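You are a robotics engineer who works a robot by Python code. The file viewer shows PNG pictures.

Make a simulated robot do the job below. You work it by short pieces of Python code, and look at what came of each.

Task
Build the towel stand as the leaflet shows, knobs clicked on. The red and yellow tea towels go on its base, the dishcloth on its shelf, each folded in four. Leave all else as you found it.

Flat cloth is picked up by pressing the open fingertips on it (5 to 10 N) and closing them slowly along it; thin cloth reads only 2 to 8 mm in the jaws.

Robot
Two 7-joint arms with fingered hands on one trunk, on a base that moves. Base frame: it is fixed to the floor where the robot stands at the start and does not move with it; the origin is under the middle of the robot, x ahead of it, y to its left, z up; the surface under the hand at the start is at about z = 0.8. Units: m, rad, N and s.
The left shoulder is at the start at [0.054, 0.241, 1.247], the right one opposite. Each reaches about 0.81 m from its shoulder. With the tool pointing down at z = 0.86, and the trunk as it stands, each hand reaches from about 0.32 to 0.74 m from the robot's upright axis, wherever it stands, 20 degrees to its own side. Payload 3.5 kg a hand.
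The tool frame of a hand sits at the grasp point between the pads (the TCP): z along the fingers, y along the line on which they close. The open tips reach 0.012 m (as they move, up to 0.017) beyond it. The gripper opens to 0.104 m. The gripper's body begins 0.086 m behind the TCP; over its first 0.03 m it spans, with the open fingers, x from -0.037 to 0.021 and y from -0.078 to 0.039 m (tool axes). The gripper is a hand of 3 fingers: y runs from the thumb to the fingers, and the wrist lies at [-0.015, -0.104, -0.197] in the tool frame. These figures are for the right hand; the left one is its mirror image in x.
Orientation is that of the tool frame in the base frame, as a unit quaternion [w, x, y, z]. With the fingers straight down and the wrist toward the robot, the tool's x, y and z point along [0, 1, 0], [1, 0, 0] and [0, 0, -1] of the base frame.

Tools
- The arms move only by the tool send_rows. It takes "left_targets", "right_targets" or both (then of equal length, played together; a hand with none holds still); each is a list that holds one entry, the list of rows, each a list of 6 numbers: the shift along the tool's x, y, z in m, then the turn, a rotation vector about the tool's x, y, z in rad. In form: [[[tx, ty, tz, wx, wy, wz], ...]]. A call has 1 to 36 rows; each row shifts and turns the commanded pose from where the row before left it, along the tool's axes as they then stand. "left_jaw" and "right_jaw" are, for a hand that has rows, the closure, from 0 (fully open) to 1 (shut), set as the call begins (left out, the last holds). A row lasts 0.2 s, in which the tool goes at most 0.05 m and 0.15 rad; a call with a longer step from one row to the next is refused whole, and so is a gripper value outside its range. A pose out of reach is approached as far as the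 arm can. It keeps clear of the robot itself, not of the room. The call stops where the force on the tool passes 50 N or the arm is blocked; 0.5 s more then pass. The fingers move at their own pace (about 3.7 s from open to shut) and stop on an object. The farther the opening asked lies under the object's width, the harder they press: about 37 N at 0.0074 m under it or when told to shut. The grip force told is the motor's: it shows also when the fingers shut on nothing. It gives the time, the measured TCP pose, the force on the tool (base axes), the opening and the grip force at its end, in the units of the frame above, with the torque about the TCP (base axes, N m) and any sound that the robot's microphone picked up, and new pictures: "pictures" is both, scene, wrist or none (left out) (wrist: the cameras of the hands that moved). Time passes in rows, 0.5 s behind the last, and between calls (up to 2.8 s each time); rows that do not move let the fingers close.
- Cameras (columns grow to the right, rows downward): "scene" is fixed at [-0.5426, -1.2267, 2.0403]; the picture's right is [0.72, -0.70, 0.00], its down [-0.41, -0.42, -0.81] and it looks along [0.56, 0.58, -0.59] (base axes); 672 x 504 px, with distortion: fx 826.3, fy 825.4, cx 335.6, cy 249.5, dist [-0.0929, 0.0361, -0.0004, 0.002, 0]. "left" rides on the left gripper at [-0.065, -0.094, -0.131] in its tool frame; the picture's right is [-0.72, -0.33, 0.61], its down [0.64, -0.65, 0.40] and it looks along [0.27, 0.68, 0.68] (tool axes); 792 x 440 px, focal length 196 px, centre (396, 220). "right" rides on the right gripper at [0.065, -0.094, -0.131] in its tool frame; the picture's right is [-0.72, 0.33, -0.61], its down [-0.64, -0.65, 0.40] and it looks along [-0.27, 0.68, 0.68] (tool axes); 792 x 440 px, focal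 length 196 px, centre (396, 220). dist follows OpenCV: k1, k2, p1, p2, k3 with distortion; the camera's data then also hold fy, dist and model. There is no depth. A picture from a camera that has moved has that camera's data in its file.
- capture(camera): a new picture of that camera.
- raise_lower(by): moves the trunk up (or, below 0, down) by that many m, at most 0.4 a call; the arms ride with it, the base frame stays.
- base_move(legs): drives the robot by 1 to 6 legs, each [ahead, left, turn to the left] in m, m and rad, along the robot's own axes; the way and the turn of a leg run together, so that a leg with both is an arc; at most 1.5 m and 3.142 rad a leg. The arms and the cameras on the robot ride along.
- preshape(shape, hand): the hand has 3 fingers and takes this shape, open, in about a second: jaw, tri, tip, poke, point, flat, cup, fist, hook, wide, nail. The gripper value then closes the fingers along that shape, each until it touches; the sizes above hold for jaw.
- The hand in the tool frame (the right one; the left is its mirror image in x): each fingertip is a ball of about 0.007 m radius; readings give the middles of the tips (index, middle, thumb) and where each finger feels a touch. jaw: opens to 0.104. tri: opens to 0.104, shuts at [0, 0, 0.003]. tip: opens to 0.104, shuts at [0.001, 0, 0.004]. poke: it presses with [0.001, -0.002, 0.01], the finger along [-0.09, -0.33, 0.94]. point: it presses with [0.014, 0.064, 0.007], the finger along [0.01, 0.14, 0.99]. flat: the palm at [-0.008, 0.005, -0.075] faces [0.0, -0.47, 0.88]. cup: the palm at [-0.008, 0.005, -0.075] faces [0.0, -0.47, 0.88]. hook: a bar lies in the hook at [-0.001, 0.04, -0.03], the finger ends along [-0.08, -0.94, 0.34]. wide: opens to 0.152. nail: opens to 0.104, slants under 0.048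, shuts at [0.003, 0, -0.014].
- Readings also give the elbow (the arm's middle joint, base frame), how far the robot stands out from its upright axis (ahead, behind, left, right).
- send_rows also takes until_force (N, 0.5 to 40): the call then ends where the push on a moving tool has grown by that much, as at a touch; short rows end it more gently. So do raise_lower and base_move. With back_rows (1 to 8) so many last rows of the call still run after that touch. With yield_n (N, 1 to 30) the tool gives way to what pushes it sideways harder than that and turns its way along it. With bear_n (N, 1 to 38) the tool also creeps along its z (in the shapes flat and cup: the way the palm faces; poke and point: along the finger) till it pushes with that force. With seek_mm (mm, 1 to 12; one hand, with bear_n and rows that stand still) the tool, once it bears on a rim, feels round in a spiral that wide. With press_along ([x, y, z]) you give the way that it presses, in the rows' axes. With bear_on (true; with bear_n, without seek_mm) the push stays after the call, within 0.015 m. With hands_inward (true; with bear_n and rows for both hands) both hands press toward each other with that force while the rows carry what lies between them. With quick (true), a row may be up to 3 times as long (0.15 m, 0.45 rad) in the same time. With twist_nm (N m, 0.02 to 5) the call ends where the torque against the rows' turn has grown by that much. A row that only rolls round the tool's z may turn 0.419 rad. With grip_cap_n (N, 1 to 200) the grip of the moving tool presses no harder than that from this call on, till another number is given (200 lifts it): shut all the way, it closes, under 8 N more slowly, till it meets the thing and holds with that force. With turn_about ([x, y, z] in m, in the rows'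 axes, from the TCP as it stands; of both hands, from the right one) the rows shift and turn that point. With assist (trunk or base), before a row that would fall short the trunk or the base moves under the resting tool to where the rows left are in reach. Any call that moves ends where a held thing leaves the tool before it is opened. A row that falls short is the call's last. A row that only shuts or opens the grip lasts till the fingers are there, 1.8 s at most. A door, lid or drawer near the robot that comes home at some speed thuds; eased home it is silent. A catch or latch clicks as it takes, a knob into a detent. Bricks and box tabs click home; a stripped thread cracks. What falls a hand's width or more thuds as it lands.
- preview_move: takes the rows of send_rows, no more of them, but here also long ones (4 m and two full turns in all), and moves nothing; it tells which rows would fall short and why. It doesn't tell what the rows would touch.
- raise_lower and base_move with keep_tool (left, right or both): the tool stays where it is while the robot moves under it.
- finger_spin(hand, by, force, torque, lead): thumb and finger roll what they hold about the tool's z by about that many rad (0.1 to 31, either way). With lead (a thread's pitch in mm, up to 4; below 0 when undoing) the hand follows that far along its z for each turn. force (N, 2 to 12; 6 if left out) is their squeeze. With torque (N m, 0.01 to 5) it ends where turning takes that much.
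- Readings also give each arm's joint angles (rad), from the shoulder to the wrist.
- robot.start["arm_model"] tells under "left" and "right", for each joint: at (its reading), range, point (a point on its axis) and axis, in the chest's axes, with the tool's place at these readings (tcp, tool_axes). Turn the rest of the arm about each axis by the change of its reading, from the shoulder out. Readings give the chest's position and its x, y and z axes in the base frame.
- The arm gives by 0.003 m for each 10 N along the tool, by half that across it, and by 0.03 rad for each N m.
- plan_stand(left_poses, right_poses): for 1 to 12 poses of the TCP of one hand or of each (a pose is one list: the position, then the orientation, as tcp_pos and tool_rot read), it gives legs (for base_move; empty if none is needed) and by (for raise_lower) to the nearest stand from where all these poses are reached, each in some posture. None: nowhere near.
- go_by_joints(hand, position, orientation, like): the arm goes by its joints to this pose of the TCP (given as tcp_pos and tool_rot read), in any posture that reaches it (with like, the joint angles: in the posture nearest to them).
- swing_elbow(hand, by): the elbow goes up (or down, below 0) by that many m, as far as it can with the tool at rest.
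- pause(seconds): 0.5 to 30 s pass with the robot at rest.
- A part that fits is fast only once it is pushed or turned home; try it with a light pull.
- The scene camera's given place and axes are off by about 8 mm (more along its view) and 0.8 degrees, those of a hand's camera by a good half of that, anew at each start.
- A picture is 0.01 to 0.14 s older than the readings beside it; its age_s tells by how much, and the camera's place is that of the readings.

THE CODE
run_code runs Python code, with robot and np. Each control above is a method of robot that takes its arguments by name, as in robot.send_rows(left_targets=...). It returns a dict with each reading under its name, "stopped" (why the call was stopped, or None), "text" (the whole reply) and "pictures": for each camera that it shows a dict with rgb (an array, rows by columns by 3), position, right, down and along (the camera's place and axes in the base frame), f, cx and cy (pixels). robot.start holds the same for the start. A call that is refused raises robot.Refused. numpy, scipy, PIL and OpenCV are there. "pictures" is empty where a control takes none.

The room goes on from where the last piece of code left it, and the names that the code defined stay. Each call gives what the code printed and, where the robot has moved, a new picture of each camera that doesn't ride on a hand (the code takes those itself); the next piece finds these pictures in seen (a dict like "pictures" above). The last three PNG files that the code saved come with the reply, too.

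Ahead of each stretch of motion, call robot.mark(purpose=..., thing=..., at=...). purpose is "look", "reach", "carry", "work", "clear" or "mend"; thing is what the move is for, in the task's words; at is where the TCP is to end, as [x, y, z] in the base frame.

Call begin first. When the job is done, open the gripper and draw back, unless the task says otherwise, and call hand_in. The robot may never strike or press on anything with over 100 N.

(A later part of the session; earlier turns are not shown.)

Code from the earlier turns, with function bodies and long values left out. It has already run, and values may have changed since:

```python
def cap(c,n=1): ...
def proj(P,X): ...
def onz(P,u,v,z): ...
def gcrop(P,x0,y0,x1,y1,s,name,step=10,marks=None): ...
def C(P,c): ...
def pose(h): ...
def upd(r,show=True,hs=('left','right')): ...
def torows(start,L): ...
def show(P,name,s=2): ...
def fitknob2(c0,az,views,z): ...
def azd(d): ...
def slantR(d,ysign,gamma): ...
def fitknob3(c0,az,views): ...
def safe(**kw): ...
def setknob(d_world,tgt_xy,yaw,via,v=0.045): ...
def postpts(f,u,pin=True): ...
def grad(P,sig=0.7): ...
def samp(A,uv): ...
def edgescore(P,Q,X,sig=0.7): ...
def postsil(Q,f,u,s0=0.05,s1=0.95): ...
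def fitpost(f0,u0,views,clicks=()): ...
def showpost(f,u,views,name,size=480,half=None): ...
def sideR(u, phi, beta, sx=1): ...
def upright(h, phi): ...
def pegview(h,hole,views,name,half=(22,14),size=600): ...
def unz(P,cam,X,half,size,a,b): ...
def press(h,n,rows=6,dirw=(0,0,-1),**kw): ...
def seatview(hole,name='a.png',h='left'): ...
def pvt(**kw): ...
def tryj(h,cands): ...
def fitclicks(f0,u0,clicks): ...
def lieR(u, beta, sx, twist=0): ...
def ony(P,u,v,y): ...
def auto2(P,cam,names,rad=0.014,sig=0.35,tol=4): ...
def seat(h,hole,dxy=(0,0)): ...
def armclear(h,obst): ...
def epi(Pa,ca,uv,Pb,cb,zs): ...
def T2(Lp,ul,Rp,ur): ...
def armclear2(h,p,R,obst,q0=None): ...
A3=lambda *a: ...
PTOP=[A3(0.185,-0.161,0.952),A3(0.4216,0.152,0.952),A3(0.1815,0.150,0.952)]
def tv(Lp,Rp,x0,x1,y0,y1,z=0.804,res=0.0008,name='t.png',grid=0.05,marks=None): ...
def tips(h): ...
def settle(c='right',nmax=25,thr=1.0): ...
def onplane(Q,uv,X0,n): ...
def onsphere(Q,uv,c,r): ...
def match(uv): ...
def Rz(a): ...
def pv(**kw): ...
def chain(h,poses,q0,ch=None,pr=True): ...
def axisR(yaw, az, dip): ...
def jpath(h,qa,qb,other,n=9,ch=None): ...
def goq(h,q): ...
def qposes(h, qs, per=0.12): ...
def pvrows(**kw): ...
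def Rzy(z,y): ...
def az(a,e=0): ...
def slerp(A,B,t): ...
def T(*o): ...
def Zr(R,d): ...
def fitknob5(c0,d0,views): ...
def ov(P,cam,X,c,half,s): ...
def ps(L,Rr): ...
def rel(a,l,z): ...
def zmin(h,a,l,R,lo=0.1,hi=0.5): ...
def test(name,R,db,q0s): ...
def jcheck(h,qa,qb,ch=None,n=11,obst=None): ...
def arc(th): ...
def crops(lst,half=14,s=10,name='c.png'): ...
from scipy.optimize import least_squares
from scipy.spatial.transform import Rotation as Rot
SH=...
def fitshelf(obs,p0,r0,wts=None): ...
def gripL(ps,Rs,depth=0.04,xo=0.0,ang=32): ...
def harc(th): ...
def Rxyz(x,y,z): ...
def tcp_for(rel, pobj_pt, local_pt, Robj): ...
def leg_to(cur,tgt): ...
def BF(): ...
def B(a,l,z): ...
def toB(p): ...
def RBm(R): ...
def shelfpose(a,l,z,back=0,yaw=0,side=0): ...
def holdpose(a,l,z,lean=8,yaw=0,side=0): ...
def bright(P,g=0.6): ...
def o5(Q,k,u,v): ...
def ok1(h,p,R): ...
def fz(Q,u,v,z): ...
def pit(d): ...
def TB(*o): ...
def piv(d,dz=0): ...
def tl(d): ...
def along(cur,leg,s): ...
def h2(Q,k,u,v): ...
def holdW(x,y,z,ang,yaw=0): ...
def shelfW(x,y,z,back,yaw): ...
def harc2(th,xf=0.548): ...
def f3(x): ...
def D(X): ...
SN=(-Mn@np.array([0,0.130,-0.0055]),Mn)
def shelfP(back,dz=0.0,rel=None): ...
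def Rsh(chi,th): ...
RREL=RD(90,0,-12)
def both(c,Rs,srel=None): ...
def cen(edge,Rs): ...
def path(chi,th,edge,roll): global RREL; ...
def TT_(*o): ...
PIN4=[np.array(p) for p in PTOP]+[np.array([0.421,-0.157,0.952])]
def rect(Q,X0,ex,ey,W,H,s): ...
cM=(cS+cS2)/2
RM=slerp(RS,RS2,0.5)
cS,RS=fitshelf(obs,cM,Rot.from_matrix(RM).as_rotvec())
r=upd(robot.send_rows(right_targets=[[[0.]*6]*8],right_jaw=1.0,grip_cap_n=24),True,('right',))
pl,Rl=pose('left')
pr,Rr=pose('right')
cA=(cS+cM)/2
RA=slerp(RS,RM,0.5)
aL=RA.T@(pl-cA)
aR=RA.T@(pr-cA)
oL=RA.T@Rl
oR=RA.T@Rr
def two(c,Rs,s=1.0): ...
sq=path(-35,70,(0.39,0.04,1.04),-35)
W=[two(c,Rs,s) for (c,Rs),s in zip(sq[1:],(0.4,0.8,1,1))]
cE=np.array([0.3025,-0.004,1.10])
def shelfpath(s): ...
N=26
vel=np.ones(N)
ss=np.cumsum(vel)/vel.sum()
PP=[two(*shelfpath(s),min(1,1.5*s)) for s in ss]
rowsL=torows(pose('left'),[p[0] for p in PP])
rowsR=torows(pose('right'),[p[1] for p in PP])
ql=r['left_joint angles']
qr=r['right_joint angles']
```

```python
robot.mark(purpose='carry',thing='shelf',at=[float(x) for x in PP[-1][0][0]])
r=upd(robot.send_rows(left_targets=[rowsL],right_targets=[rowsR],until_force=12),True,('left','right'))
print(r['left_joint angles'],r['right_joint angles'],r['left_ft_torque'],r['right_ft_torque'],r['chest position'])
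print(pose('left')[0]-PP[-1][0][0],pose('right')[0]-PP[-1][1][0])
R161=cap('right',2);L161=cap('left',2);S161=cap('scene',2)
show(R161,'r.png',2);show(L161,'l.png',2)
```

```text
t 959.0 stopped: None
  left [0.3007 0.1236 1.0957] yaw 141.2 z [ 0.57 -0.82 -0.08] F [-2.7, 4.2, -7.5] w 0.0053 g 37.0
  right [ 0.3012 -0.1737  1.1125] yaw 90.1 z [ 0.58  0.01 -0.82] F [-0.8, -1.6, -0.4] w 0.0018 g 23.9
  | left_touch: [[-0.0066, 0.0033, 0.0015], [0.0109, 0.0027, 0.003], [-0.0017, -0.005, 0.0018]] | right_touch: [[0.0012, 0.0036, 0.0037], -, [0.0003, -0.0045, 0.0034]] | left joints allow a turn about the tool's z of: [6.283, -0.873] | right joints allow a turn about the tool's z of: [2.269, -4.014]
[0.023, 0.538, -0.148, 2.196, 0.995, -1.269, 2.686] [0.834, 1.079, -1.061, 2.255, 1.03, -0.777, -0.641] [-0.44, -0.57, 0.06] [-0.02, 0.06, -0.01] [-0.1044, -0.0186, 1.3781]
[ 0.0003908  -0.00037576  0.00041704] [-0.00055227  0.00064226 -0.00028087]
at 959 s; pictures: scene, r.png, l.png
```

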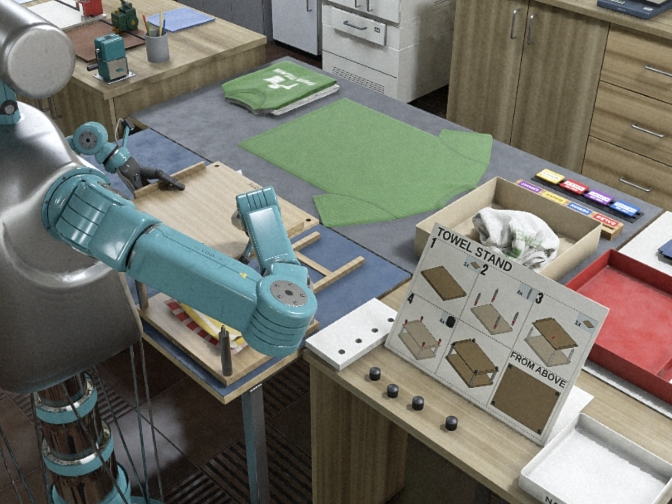

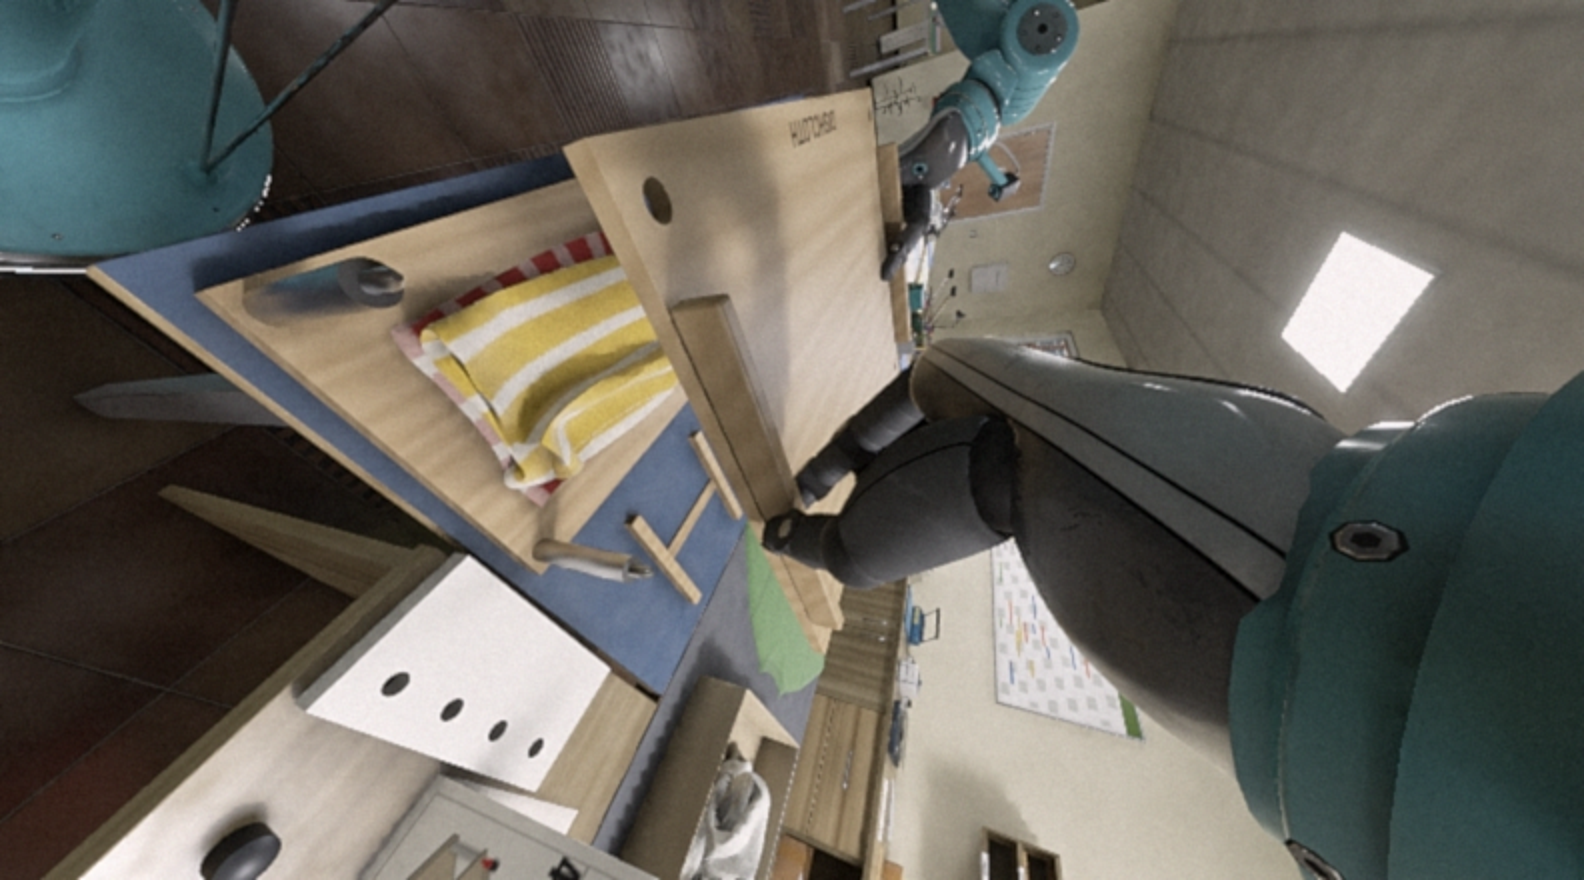

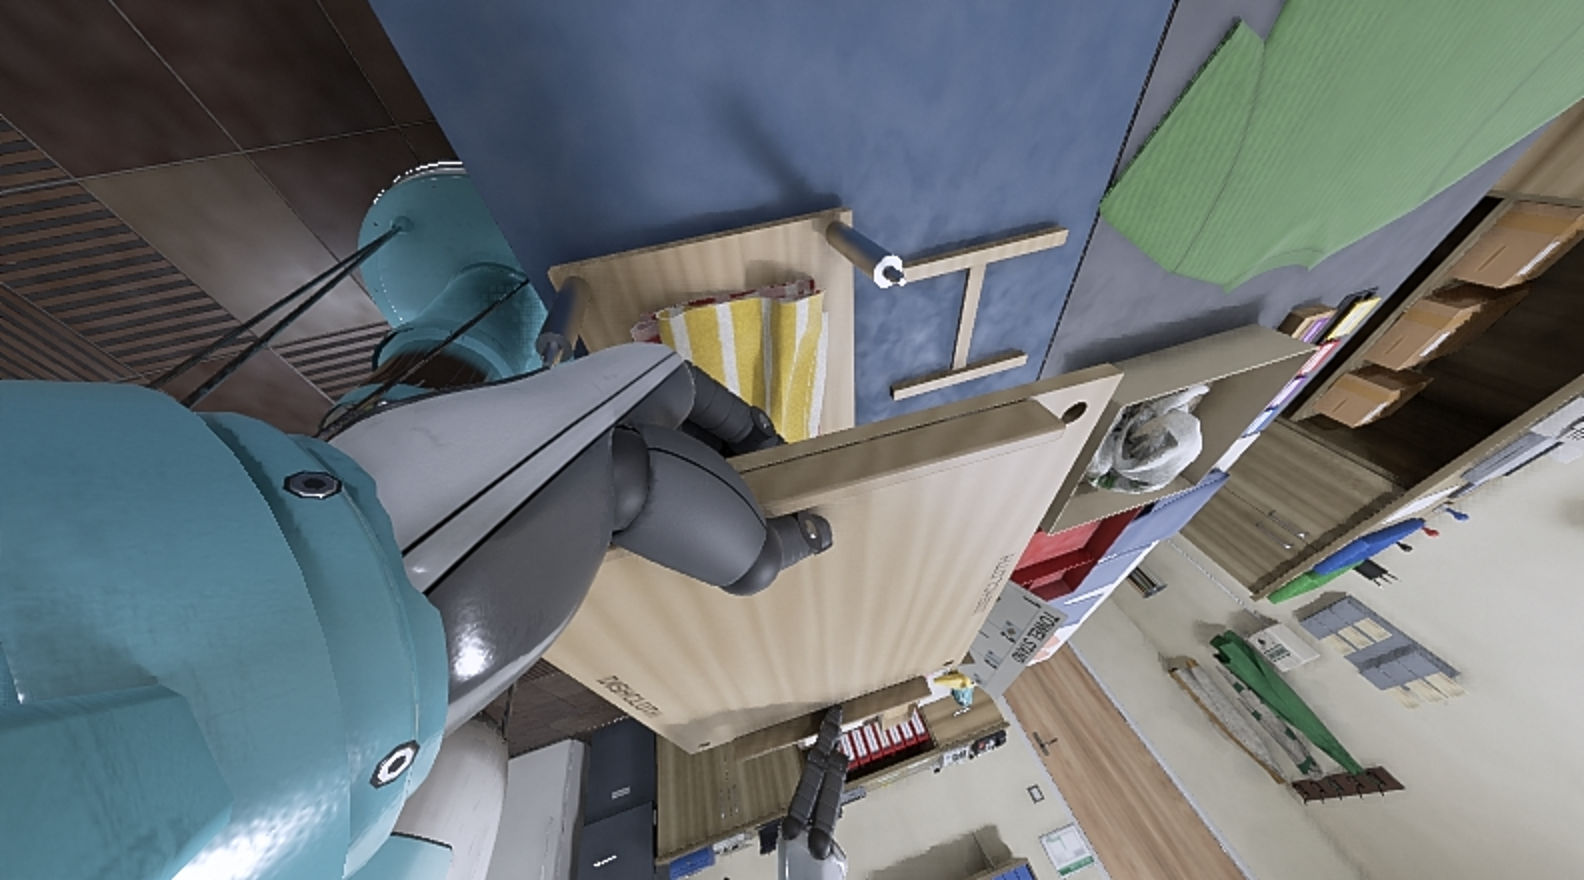

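```python
print(PIN4, PTOP)
Qs,Qr,Ql=C(S161,'scene'),C(R161,'right'),C(L161,'left')
crops([(R161,192,141),(R161,320,286),(L161,446,136),(L161,276,174),(R161,328,100),(L161,537,206),(L161,474,331),(L161,351,372)])
```

```text
[array([ 0.185, -0.161,  0.952]), array([0.4216, 0.152 , 0.952 ]), array([0.1815, 0.15  , 0.952 ]), array([ 0.421, -0.157,  0.952])] [array([ 0.185, -0.161,  0.952]), array([0.4216, 0.152 , 0.952 ]), array([0.1815, 0.15  , 0.952 ])]
at 959 s; pictures: c.png
```

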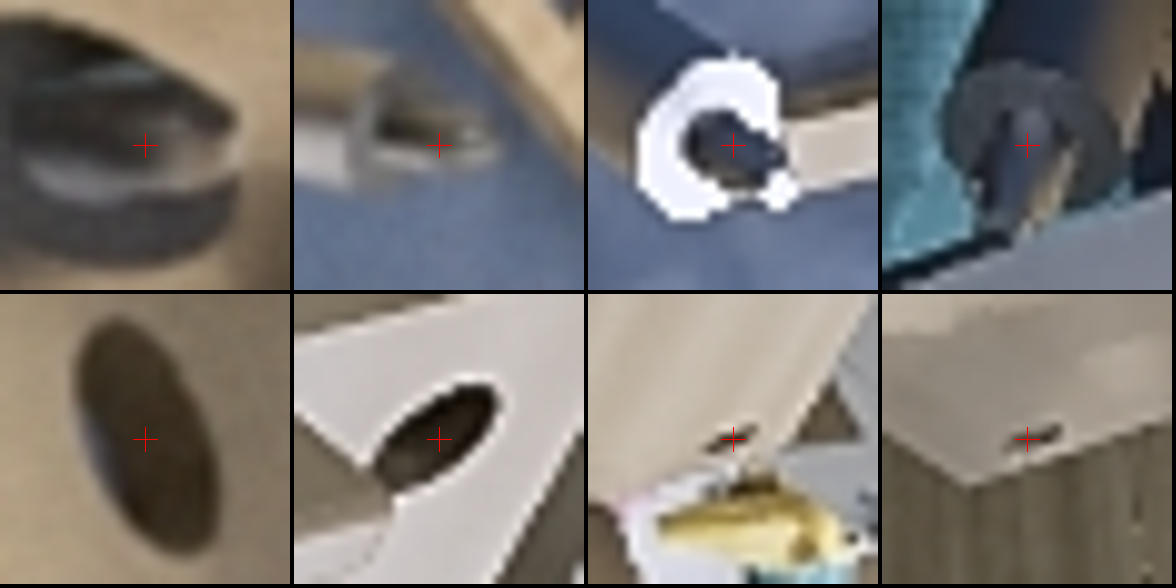

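```python
print('cams',f3(Qr['position']),f3(Ql['position']))
print('NR sh',onz(Qr,185.0,140.6,0.931),'tip',onz(Qr,200,140.8,0.952))
print('FR sh',onz(Qr,314,284.3,0.931),'tip',onz(Qr,324.7,286,0.952))
print('FL sh',onz(Ql,443.6,135.3,0.931),'tip',onz(Ql,450.8,139.8,0.952))
print('NL sh',onz(Ql,276.3,173.3,0.931))
obs=[(Qr,'NR',328.2,99.8),h2(Qr,[-0.135,-0.1725,0],582,141),h2(Qr,[-0.135,0.1725,0],871,88),h2(Qr,'NL',870,116),h2(Qr,[0.095,-0.1725,0.015],838,628),
     (Ql,'FL',536.5,205.8),(Ql,'FR',473.7,331.1),(Ql,'NR',351.5,371.9),h2(Ql,[0.135,0.1725,0],1120,375)]
cS,RS=fitshelf(obs,cE,[0,0,0])
print(cS,Rot.from_matrix(RS).as_euler('ZXY',degrees=True))
for k in SH: print(k,f3(cS+RS@SH[k]))
show(S161,'s.png',2)
gcrop(R161,160,120,215,165,14,'a.png',5)
```

```text
cams [0.176, -0.267, 1.176] [0.285, 0.263, 1.199]
NR sh [ 0.18495712 -0.15955893  0.931     ] tip [ 0.18776798 -0.15953437  0.952     ]
FR sh [ 0.41981482 -0.15765039  0.931     ] tip [ 0.42076151 -0.15628747  0.952     ]
FL sh [0.4199596  0.15152399 0.931     ] tip [0.4206919  0.15195773 0.952     ]
NL sh [0.18238089 0.14933882 0.931     ]
res mm [-0.1  0.6 -0.3 -0.9 -0.4  0.2 -0.6 -2.  -0.8  4.3 -0.5 -0.4 -0.3 -0.2 -1.   0.6  2.8 -2.9]
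[ 0.30216668 -0.00685905  1.10091559] [-0.05047146  0.2428564  -1.02322778]
NL [0.183, 0.149, 1.099]
NR [0.183, -0.162, 1.098]
FL [0.421, 0.149, 1.104]
FR [0.421, -0.163, 1.102]
at 959 s; pictures: s.png, a.png
```

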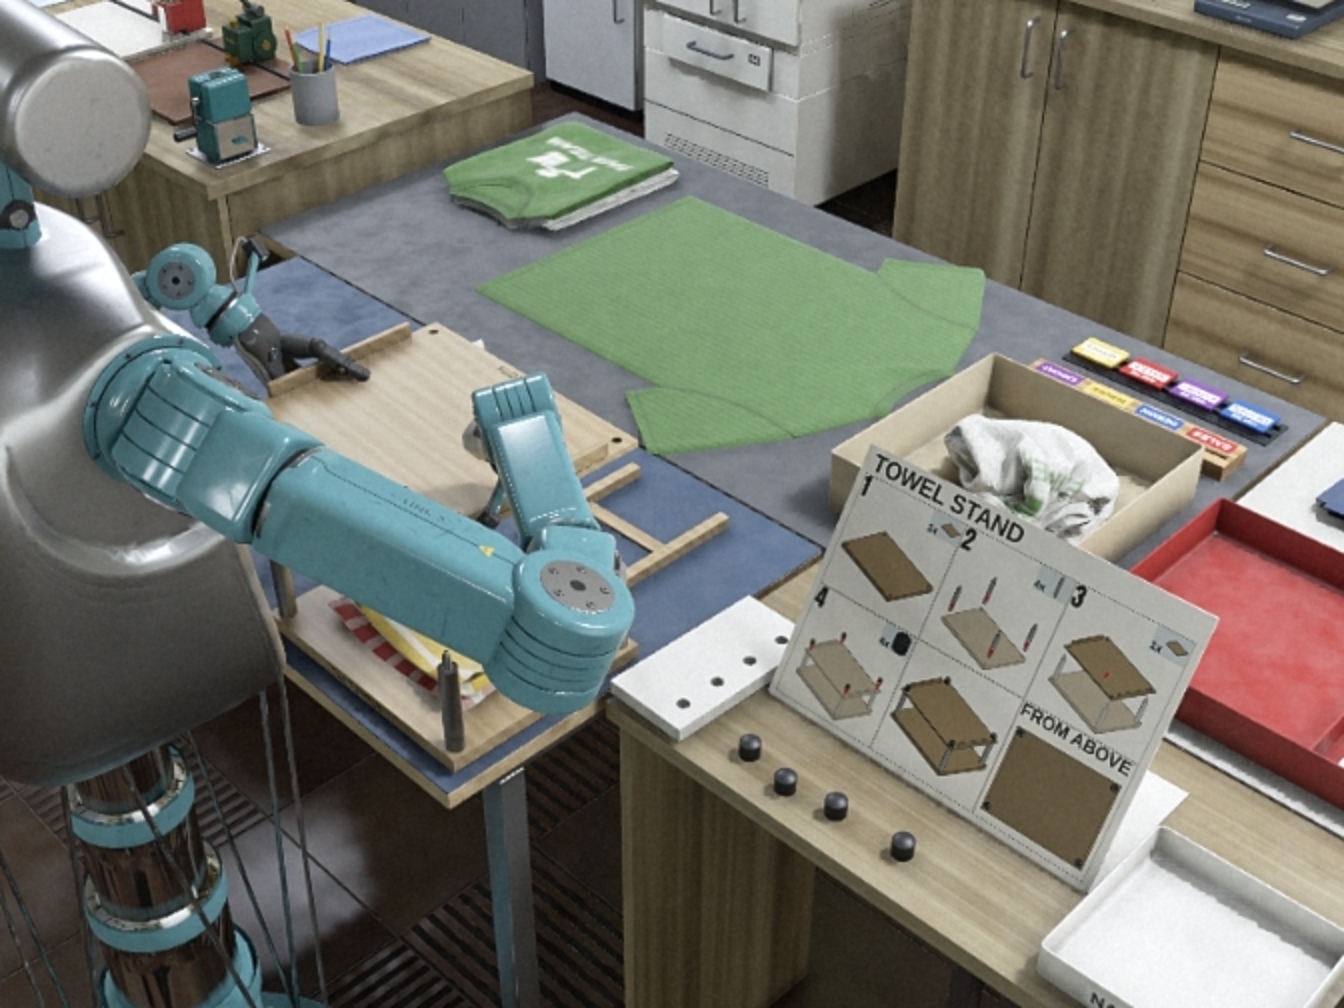

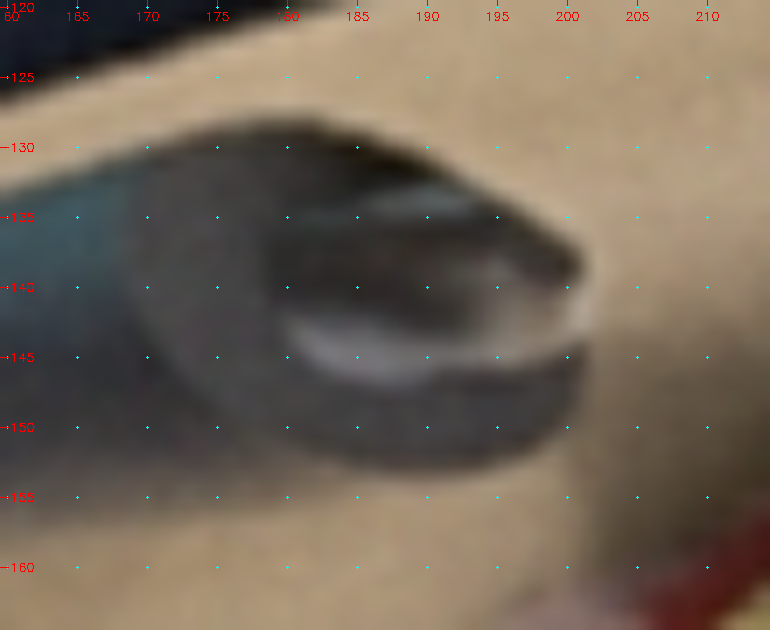

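```python
pl,Rl=pose('left');pr,Rr=pose('right')
robot.mark(purpose='carry',thing='shelf',at=[float(pl[0]),float(pl[1]),float(pl[2]-0.12)])
r=upd(robot.raise_lower(by=-0.12,until_force=10),True,('left','right'))
print(pose('left')[0]-pl,pose('right')[0]-pr,r['chest position'],r['left_joint angles'],r['right_joint angles'])
R162=cap('right',3);L162=cap('left',3);S162=cap('scene',3)
show(R162,'r.png',2);show(L162,'l.png',2)
```

```text
t 967.3 stopped: None
  left [0.3014 0.1235 0.9763] yaw 137.6 z [ 0.57 -0.82 -0.08] F [-3.4, 4.3, -8.5] w 0.0048 g 37.2
  right [ 0.3012 -0.1743  0.9934] yaw 90.1 z [ 0.58  0.01 -0.82] F [-1.3, -1.6, -0.6] w 0.0015 g 23.9
  | left_touch: [[-0.0066, 0.0028, 0.0015], [0.013, 0.0029, 0.0035], [0.0005, -0.0047, 0.0026]] | right_touch: [[0.0017, 0.0034, 0.0034], -, [0.001, -0.0037, 0.0039]]
[ 0.0007 -0.0001 -0.1194] [ 0.     -0.0006 -0.1191] [-0.0833, -0.0187, 1.2575] [0.0, 0.436, -0.054, 2.272, 0.953, -1.368, 2.632] [0.745, 1.087, -0.918, 2.337, 0.993, -0.834, -0.63]
at 967 s; pictures: scene, r.png, l.png
```

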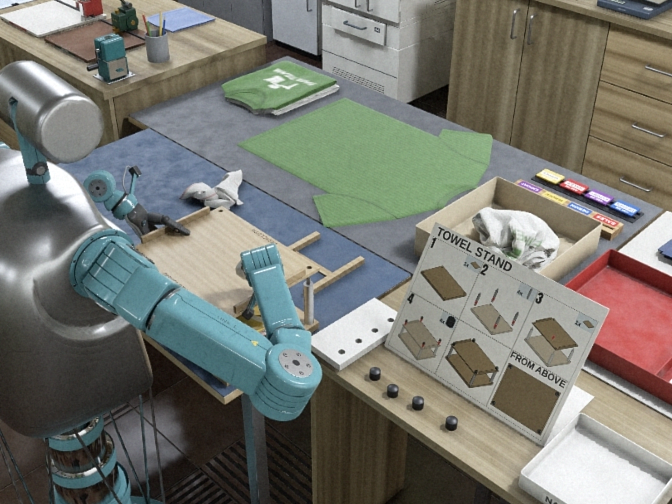

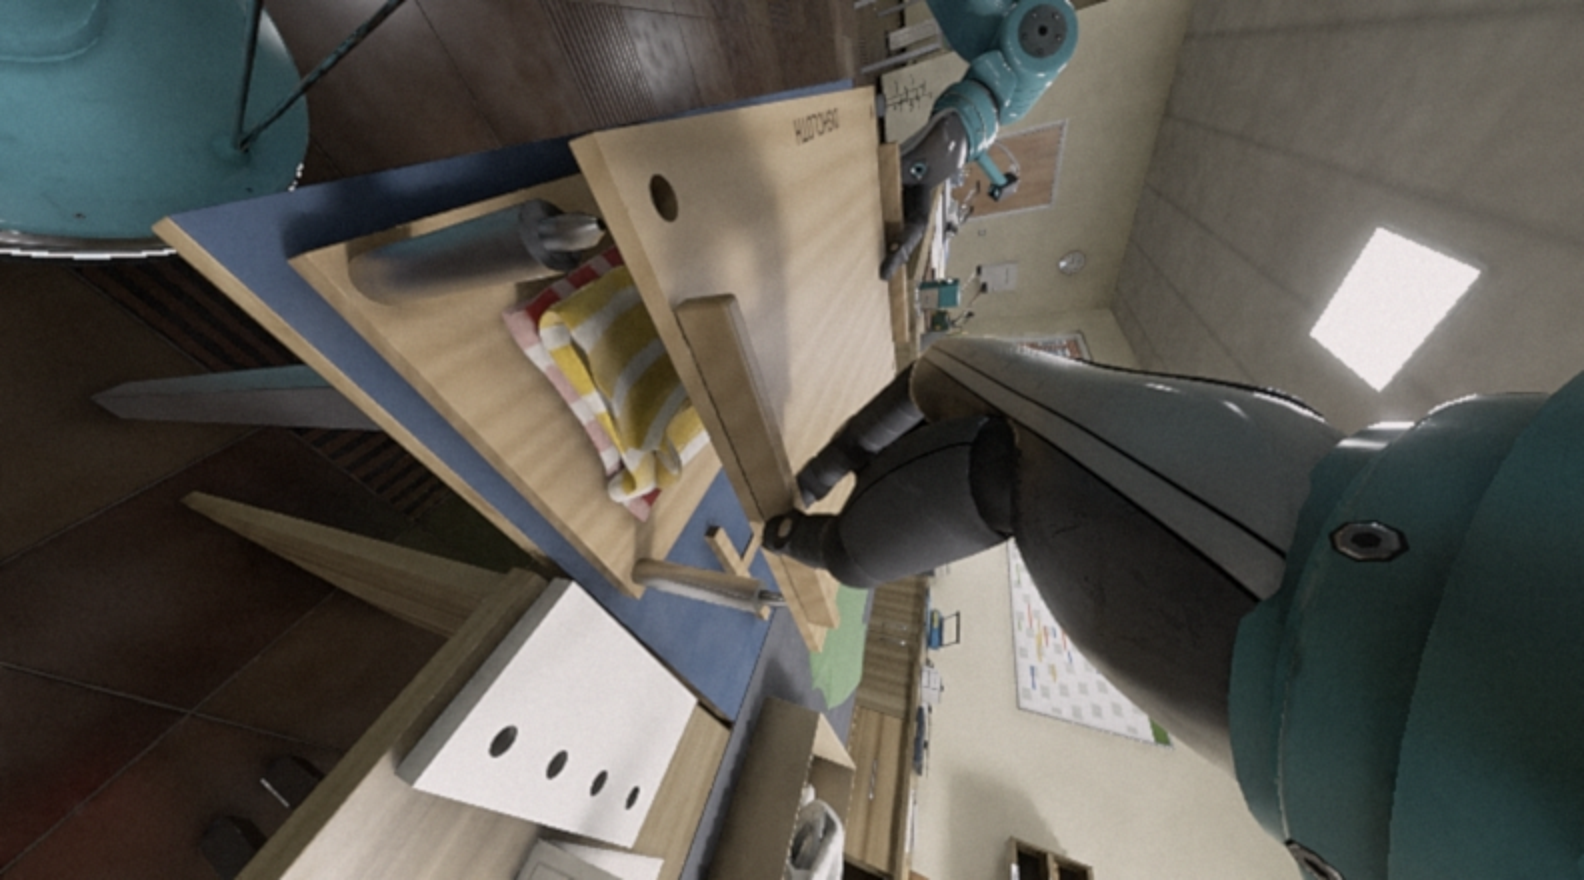

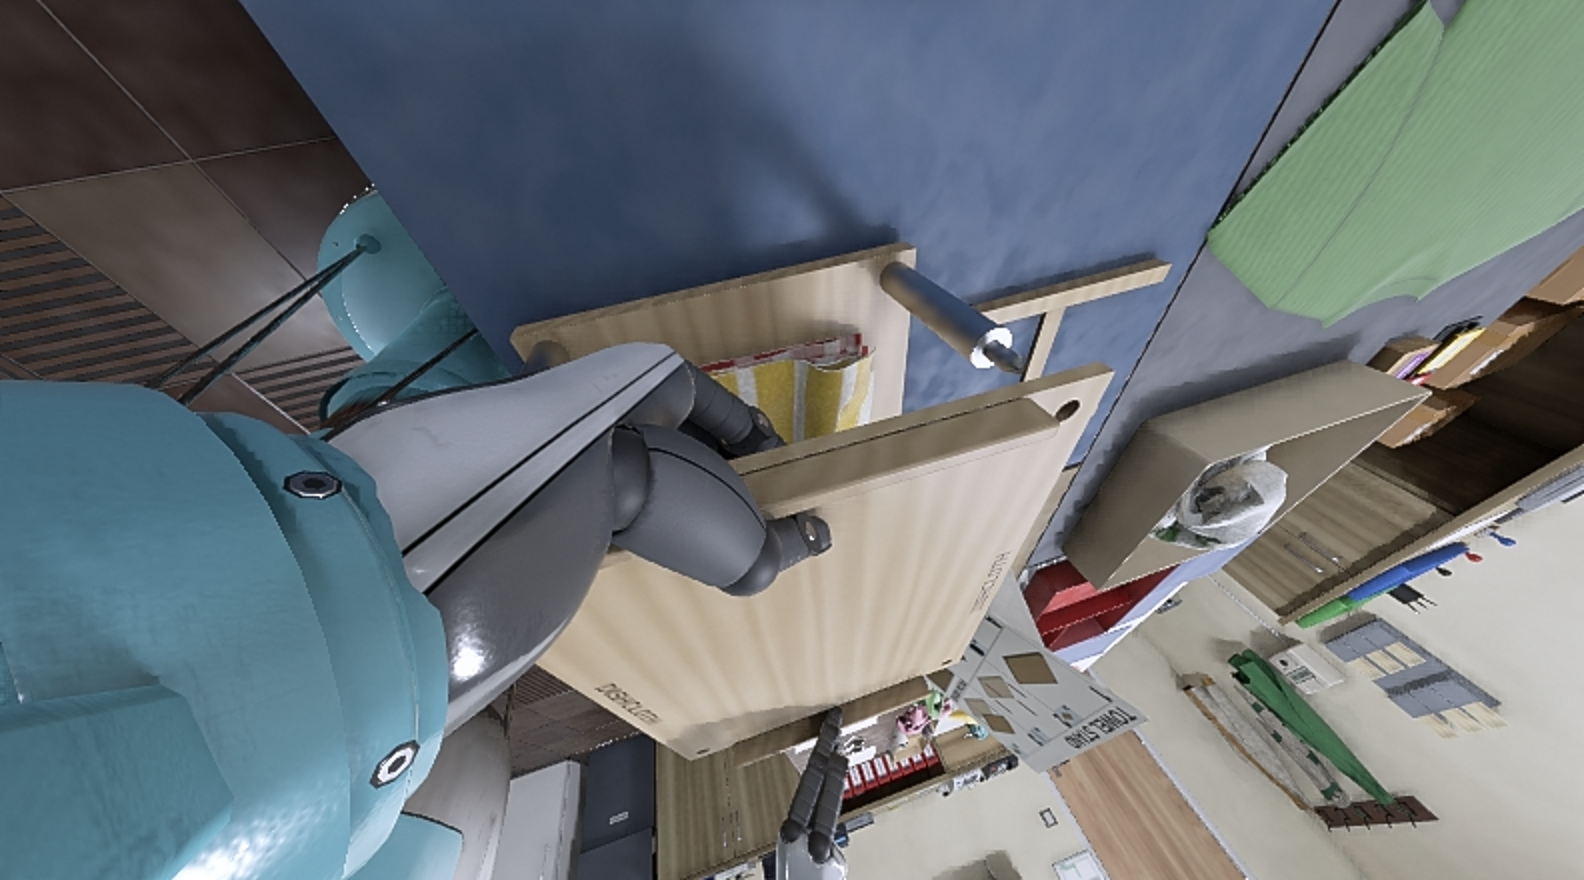

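```python
Qs,Qr,Ql=C(S162,'scene'),C(R162,'right'),C(L162,'left')
crops([(R162,331.5,98.5),(R162,290,115),(R162,385,298.5),(R162,435,55),(L162,533,204),(L162,502,178),(L162,473,330.5),(L162,351,375),
       (S162,216,211),(S162,309,268),(S162,309,282),(R162,410,322)],half=14,s=12)
```

```text
at 967 s; pictures: c.png
```

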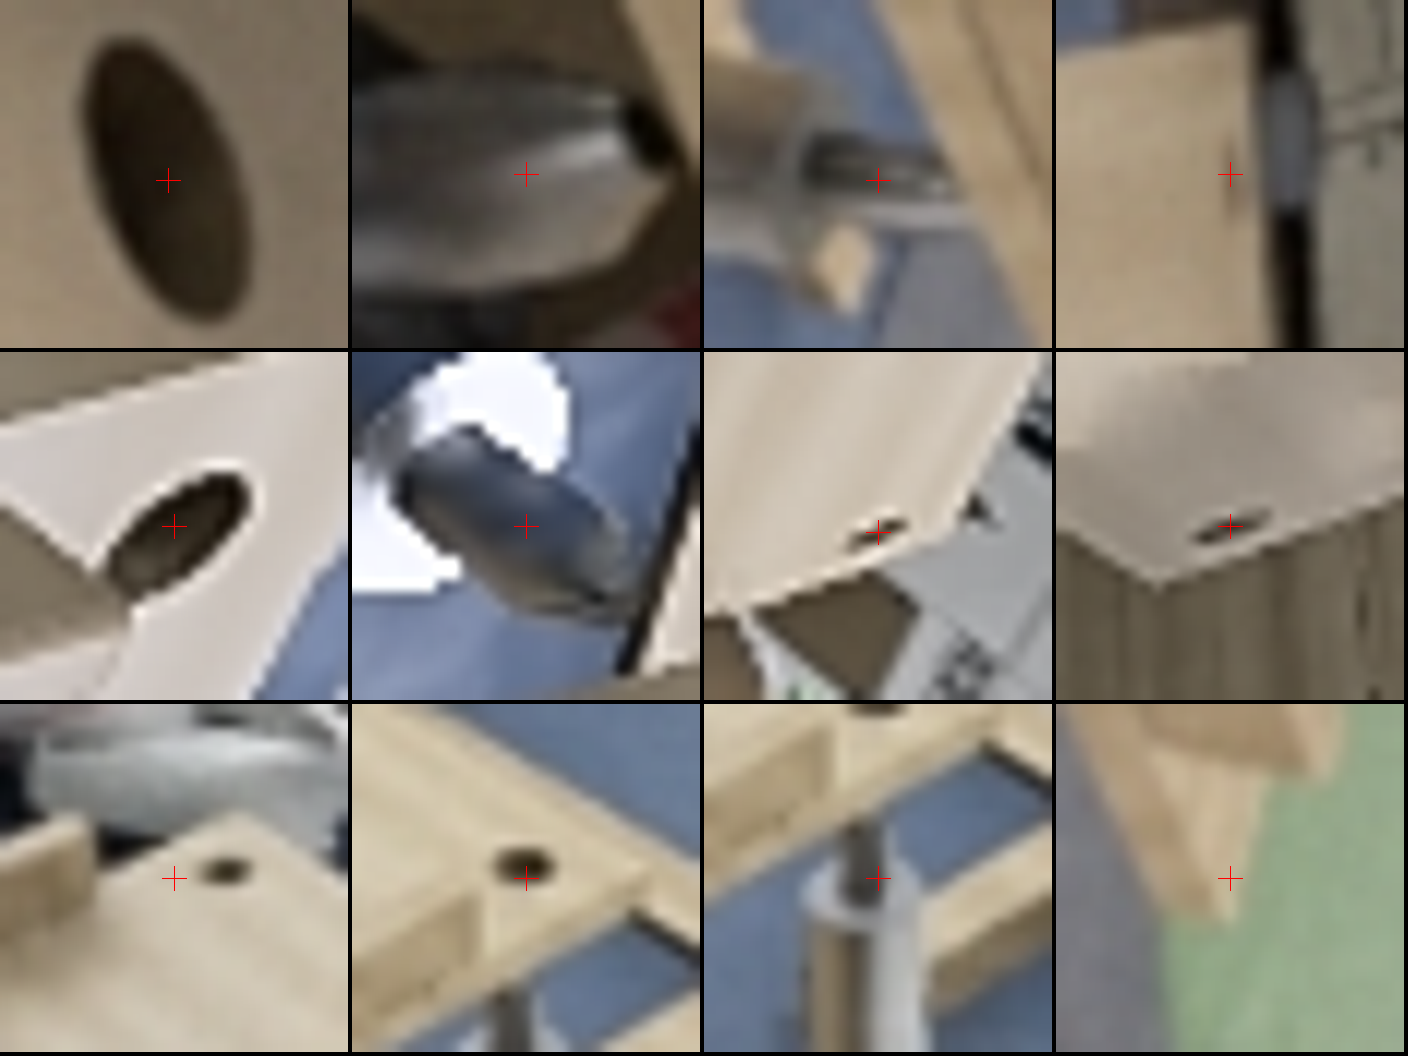

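```python
def jointfit(shobs,pinobs,cams,c0,prior_tcp=True):
    # shobs: (cam,local,u,v); pinobs: (cam,key,z,u,v)
    keys=list(cams)
    def pert(Q,d):
        R=Rot.from_rotvec(d[3:]).as_matrix();Q2=dict(Q)
        Q2['position']=np.array(Q['position'])+d[:3]
        for a in('right','down','along'): Q2[a]=R@np.array(Q[a])
        return Q2
    def res(x):
        R=Rot.from_rotvec(x[3:6]).as_matrix();o=[]
        CQ={k:pert(cams[k],x[10+6*i:16+6*i]) for i,k in enumerate(keys)}
        for cm,k,u,v in shobs:
            X=x[:3]+R@(SH[k] if isinstance(k,str) else np.array(k))
            o+=list((np.array(proj(CQ[cm],X)[0]).ravel()[:2]-[u,v])/(0.5 if isinstance(k,str) else 1.0))
        for cm,k,z,u,v in pinobs:
            X=np.r_[x[6:8],z+x[9]]+Rxyz(0,0,np.degrees(x[8]))@SH[k]
            o+=list((np.array(proj(CQ[cm],X)[0]).ravel()[:2]-[u,v])/0.7)
        for i,k in enumerate(keys):
            s=3 if k[0]=='s' else 1
            o+=list(x[10+6*i:13+6*i]/(0.0012*s))+list(x[13+6*i:16+6*i]/0.004)
        o.append(x[9]/0.001)
        return np.array(o)
    s=least_squares(res,np.r_[c0,0,0,0,0.302,-0.004,0,0,np.zeros(6*len(keys))])
    x=s.x;print('res',np.round(s.fun[:2*(len(shobs)+len(pinobs))],1))
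    cov=np.linalg.inv(s.jac.T@s.jac);g=np.zeros((3,len(x)));g[0,[0,6]]=1,-1;g[1,[1,7]]=1,-1;g[2,[5,8]]=1,-1
    print('shelf',x[:3],np.degrees(x[3:6]),'pins',x[6:8],np.degrees(x[8]),x[9],'diff',g@x,'sd',np.sqrt(np.diag(g@cov@g.T)))
    return x
sho=[('r','NR',331.4,98.5),('r','NL',435.3,55.3),('r',[0.135,-0.1725,0],409.7,325.8),('r',[-0.135,0.1725,0],436.5,42.6),
     ('l','FL',533.2,204.8),('l','FR',473,330.6),('l','NR',351,375.2),('l',[-0.135,-0.1725,0],345.2,379.8),('s','FL',220.2,210.4),('s','FR',308.9,267.0)]
pio=[('r','NR',0.952,300,111.5),('r','FR',0.931,379.5,297.3),('l','FL',0.931,495.6,174),('s','FR',0.931,307.7,283.3),
     ('r1','NR',0.931,185,140.8),('r1','FR',0.931,314,284.3),('l1','FL',0.931,443.6,135.3),('l1','NL',0.931,276.3,173.3)]
x=jointfit(sho,pio,{'r':Qr,'l':Ql,'s':Qs,'r1':C(R161,'right'),'l1':C(L161,'left')},[0.302,-0.006,0.981])
RS=Rot.from_rotvec(x[3:6]).as_matrix();cS=x[:3]
for k in SH: print(k,np.round(cS+RS@SH[k],4))
print(onz(Qr,300,111.5,0.952),onz(Qr,379.5,297.3,0.931),onz(Ql,495.6,174,0.931),onz(Ql,509.5,185,0.952))
gcrop(R162,250,90,345,145,12,'a.png',5);gcrop(L162,478,155,545,215,14,'b.png',5)
```

```text
res [ 0.1  0.1  0.2  0.3 -0.1 -0.1 -0.3 -0.2 -0.2  0.1 -0.2  0.3  0.2 -0.3 -0.4  0.2 -0.1 -0.2 -0.4  0.2 -0.5 -0.2  0.4  0.5  0.2 -0.9  0.8  0.1 -0.3 -0.2  0.9
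  0.8  0.4 -0.4 -0.4 -0. ]
shelf [ 0.30256852 -0.00677281  0.98022168] [ 0.29198412  0.11550137 -0.1134035 ] pins [ 0.3029525  -0.00340661] 0.5895751705960207 0.00011339006061005317 diff [-0.00038398 -0.00336619 -0.01226929] sd [0.0005823  0.00069523 0.00347592]
NL [0.1839 0.1492 0.9813]
NR [ 0.1833 -0.1623  0.9797]
FL [0.4219 0.1487 0.9808]
FR [ 0.4213 -0.1628  0.9792]
[ 0.18509624 -0.1581251   0.952     ] [ 0.42212569 -0.1556766   0.931     ] [0.42168884 0.1504961  0.931     ] [0.4218333  0.14961913 0.952     ]
at 967 s; pictures: a.png, b.png
```

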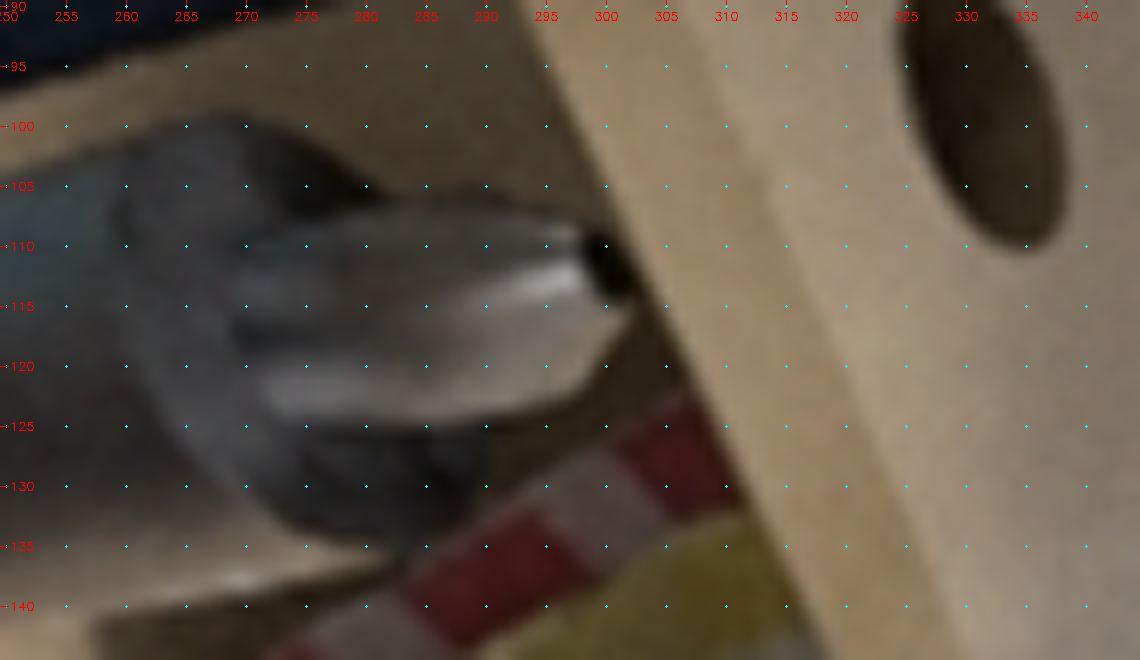

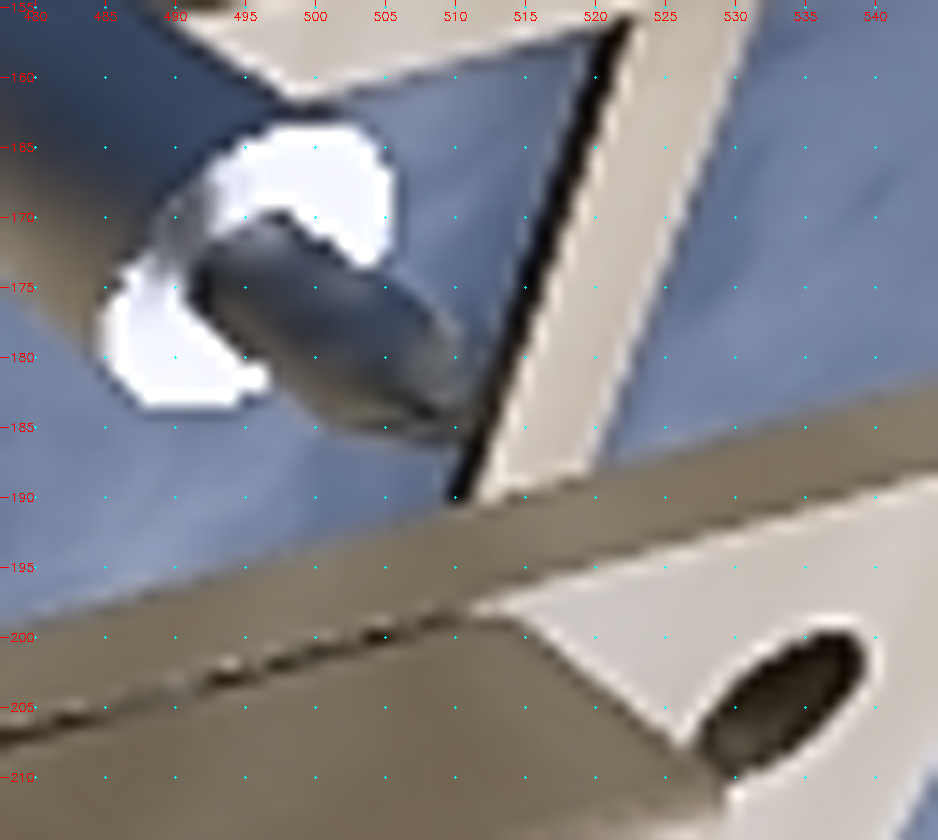

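```python
pl,Rl=pose('left');pr,Rr=pose('right')
dR=Rxyz(0,0,0.7)@Rxyz(-0.25,0,0);cT=np.array([0.30295,-0.0034,0])
def at_z(z): 
    c=cT+[0,0,z]
    return (c+dR@(pl-cS),dR@Rl),(c+dR@(pr-cS),dR@Rr)
A=at_z(0.967);Bz=at_z(0.9375)
robot.mark(purpose='carry',thing='shelf',at=[float(v) for v in Bz[0][0]])
zs=[0.9745,0.968,0.963,0.959,0.956,0.953,0.950,0.947,0.944,0.941,0.938]
Ps=[at_z(z) for z in zs]
rowsL=torows(pose('left'),[p[0] for p in Ps]);rowsR=torows(pose('right'),[p[1] for p in Ps])
r=upd(robot.send_rows(left_targets=[rowsL],right_targets=[rowsR],until_force=6),True,('left','right'))
print(pose('left')[0]-Bz[0][0],pose('right')[0]-Bz[1][0])
R163=cap('right',3);L163=cap('left',3);S163=cap('scene',3)
show(R163,'r.png',2);show(L163,'l.png',2)
```

```text
t 970.0 stopped: None
  left [0.2997 0.127  0.9343] yaw 142.1 z [ 0.58 -0.81 -0.08] F [-3.5, 3.2, -3.8] w 0.0053 g 37.1
  right [ 0.3035 -0.1705  0.9523] yaw 90.9 z [ 0.57  0.02 -0.82] F [-1.5, -0.5, 3.1] w 0.0015 g 23.3
  | left_touch: [[-0.0067, 0.0024, 0.0016], [0.0094, 0.0032, 0.0026], [-0.0004, -0.0057, 0.0014]] | right_touch: [[0.0004, 0.0037, 0.0041], -, [0.0009, -0.0044, 0.0027]] | left joints allow a turn about the tool's z of: [6.283, -1.047] | right joints allow a turn about the tool's z of: [1.745, -4.014]
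[-0.00049025  0.00016954  0.00129007] [-0.00012754  0.00037232  0.00089084]
at 970 s; pictures: scene, r.png, l.png
```

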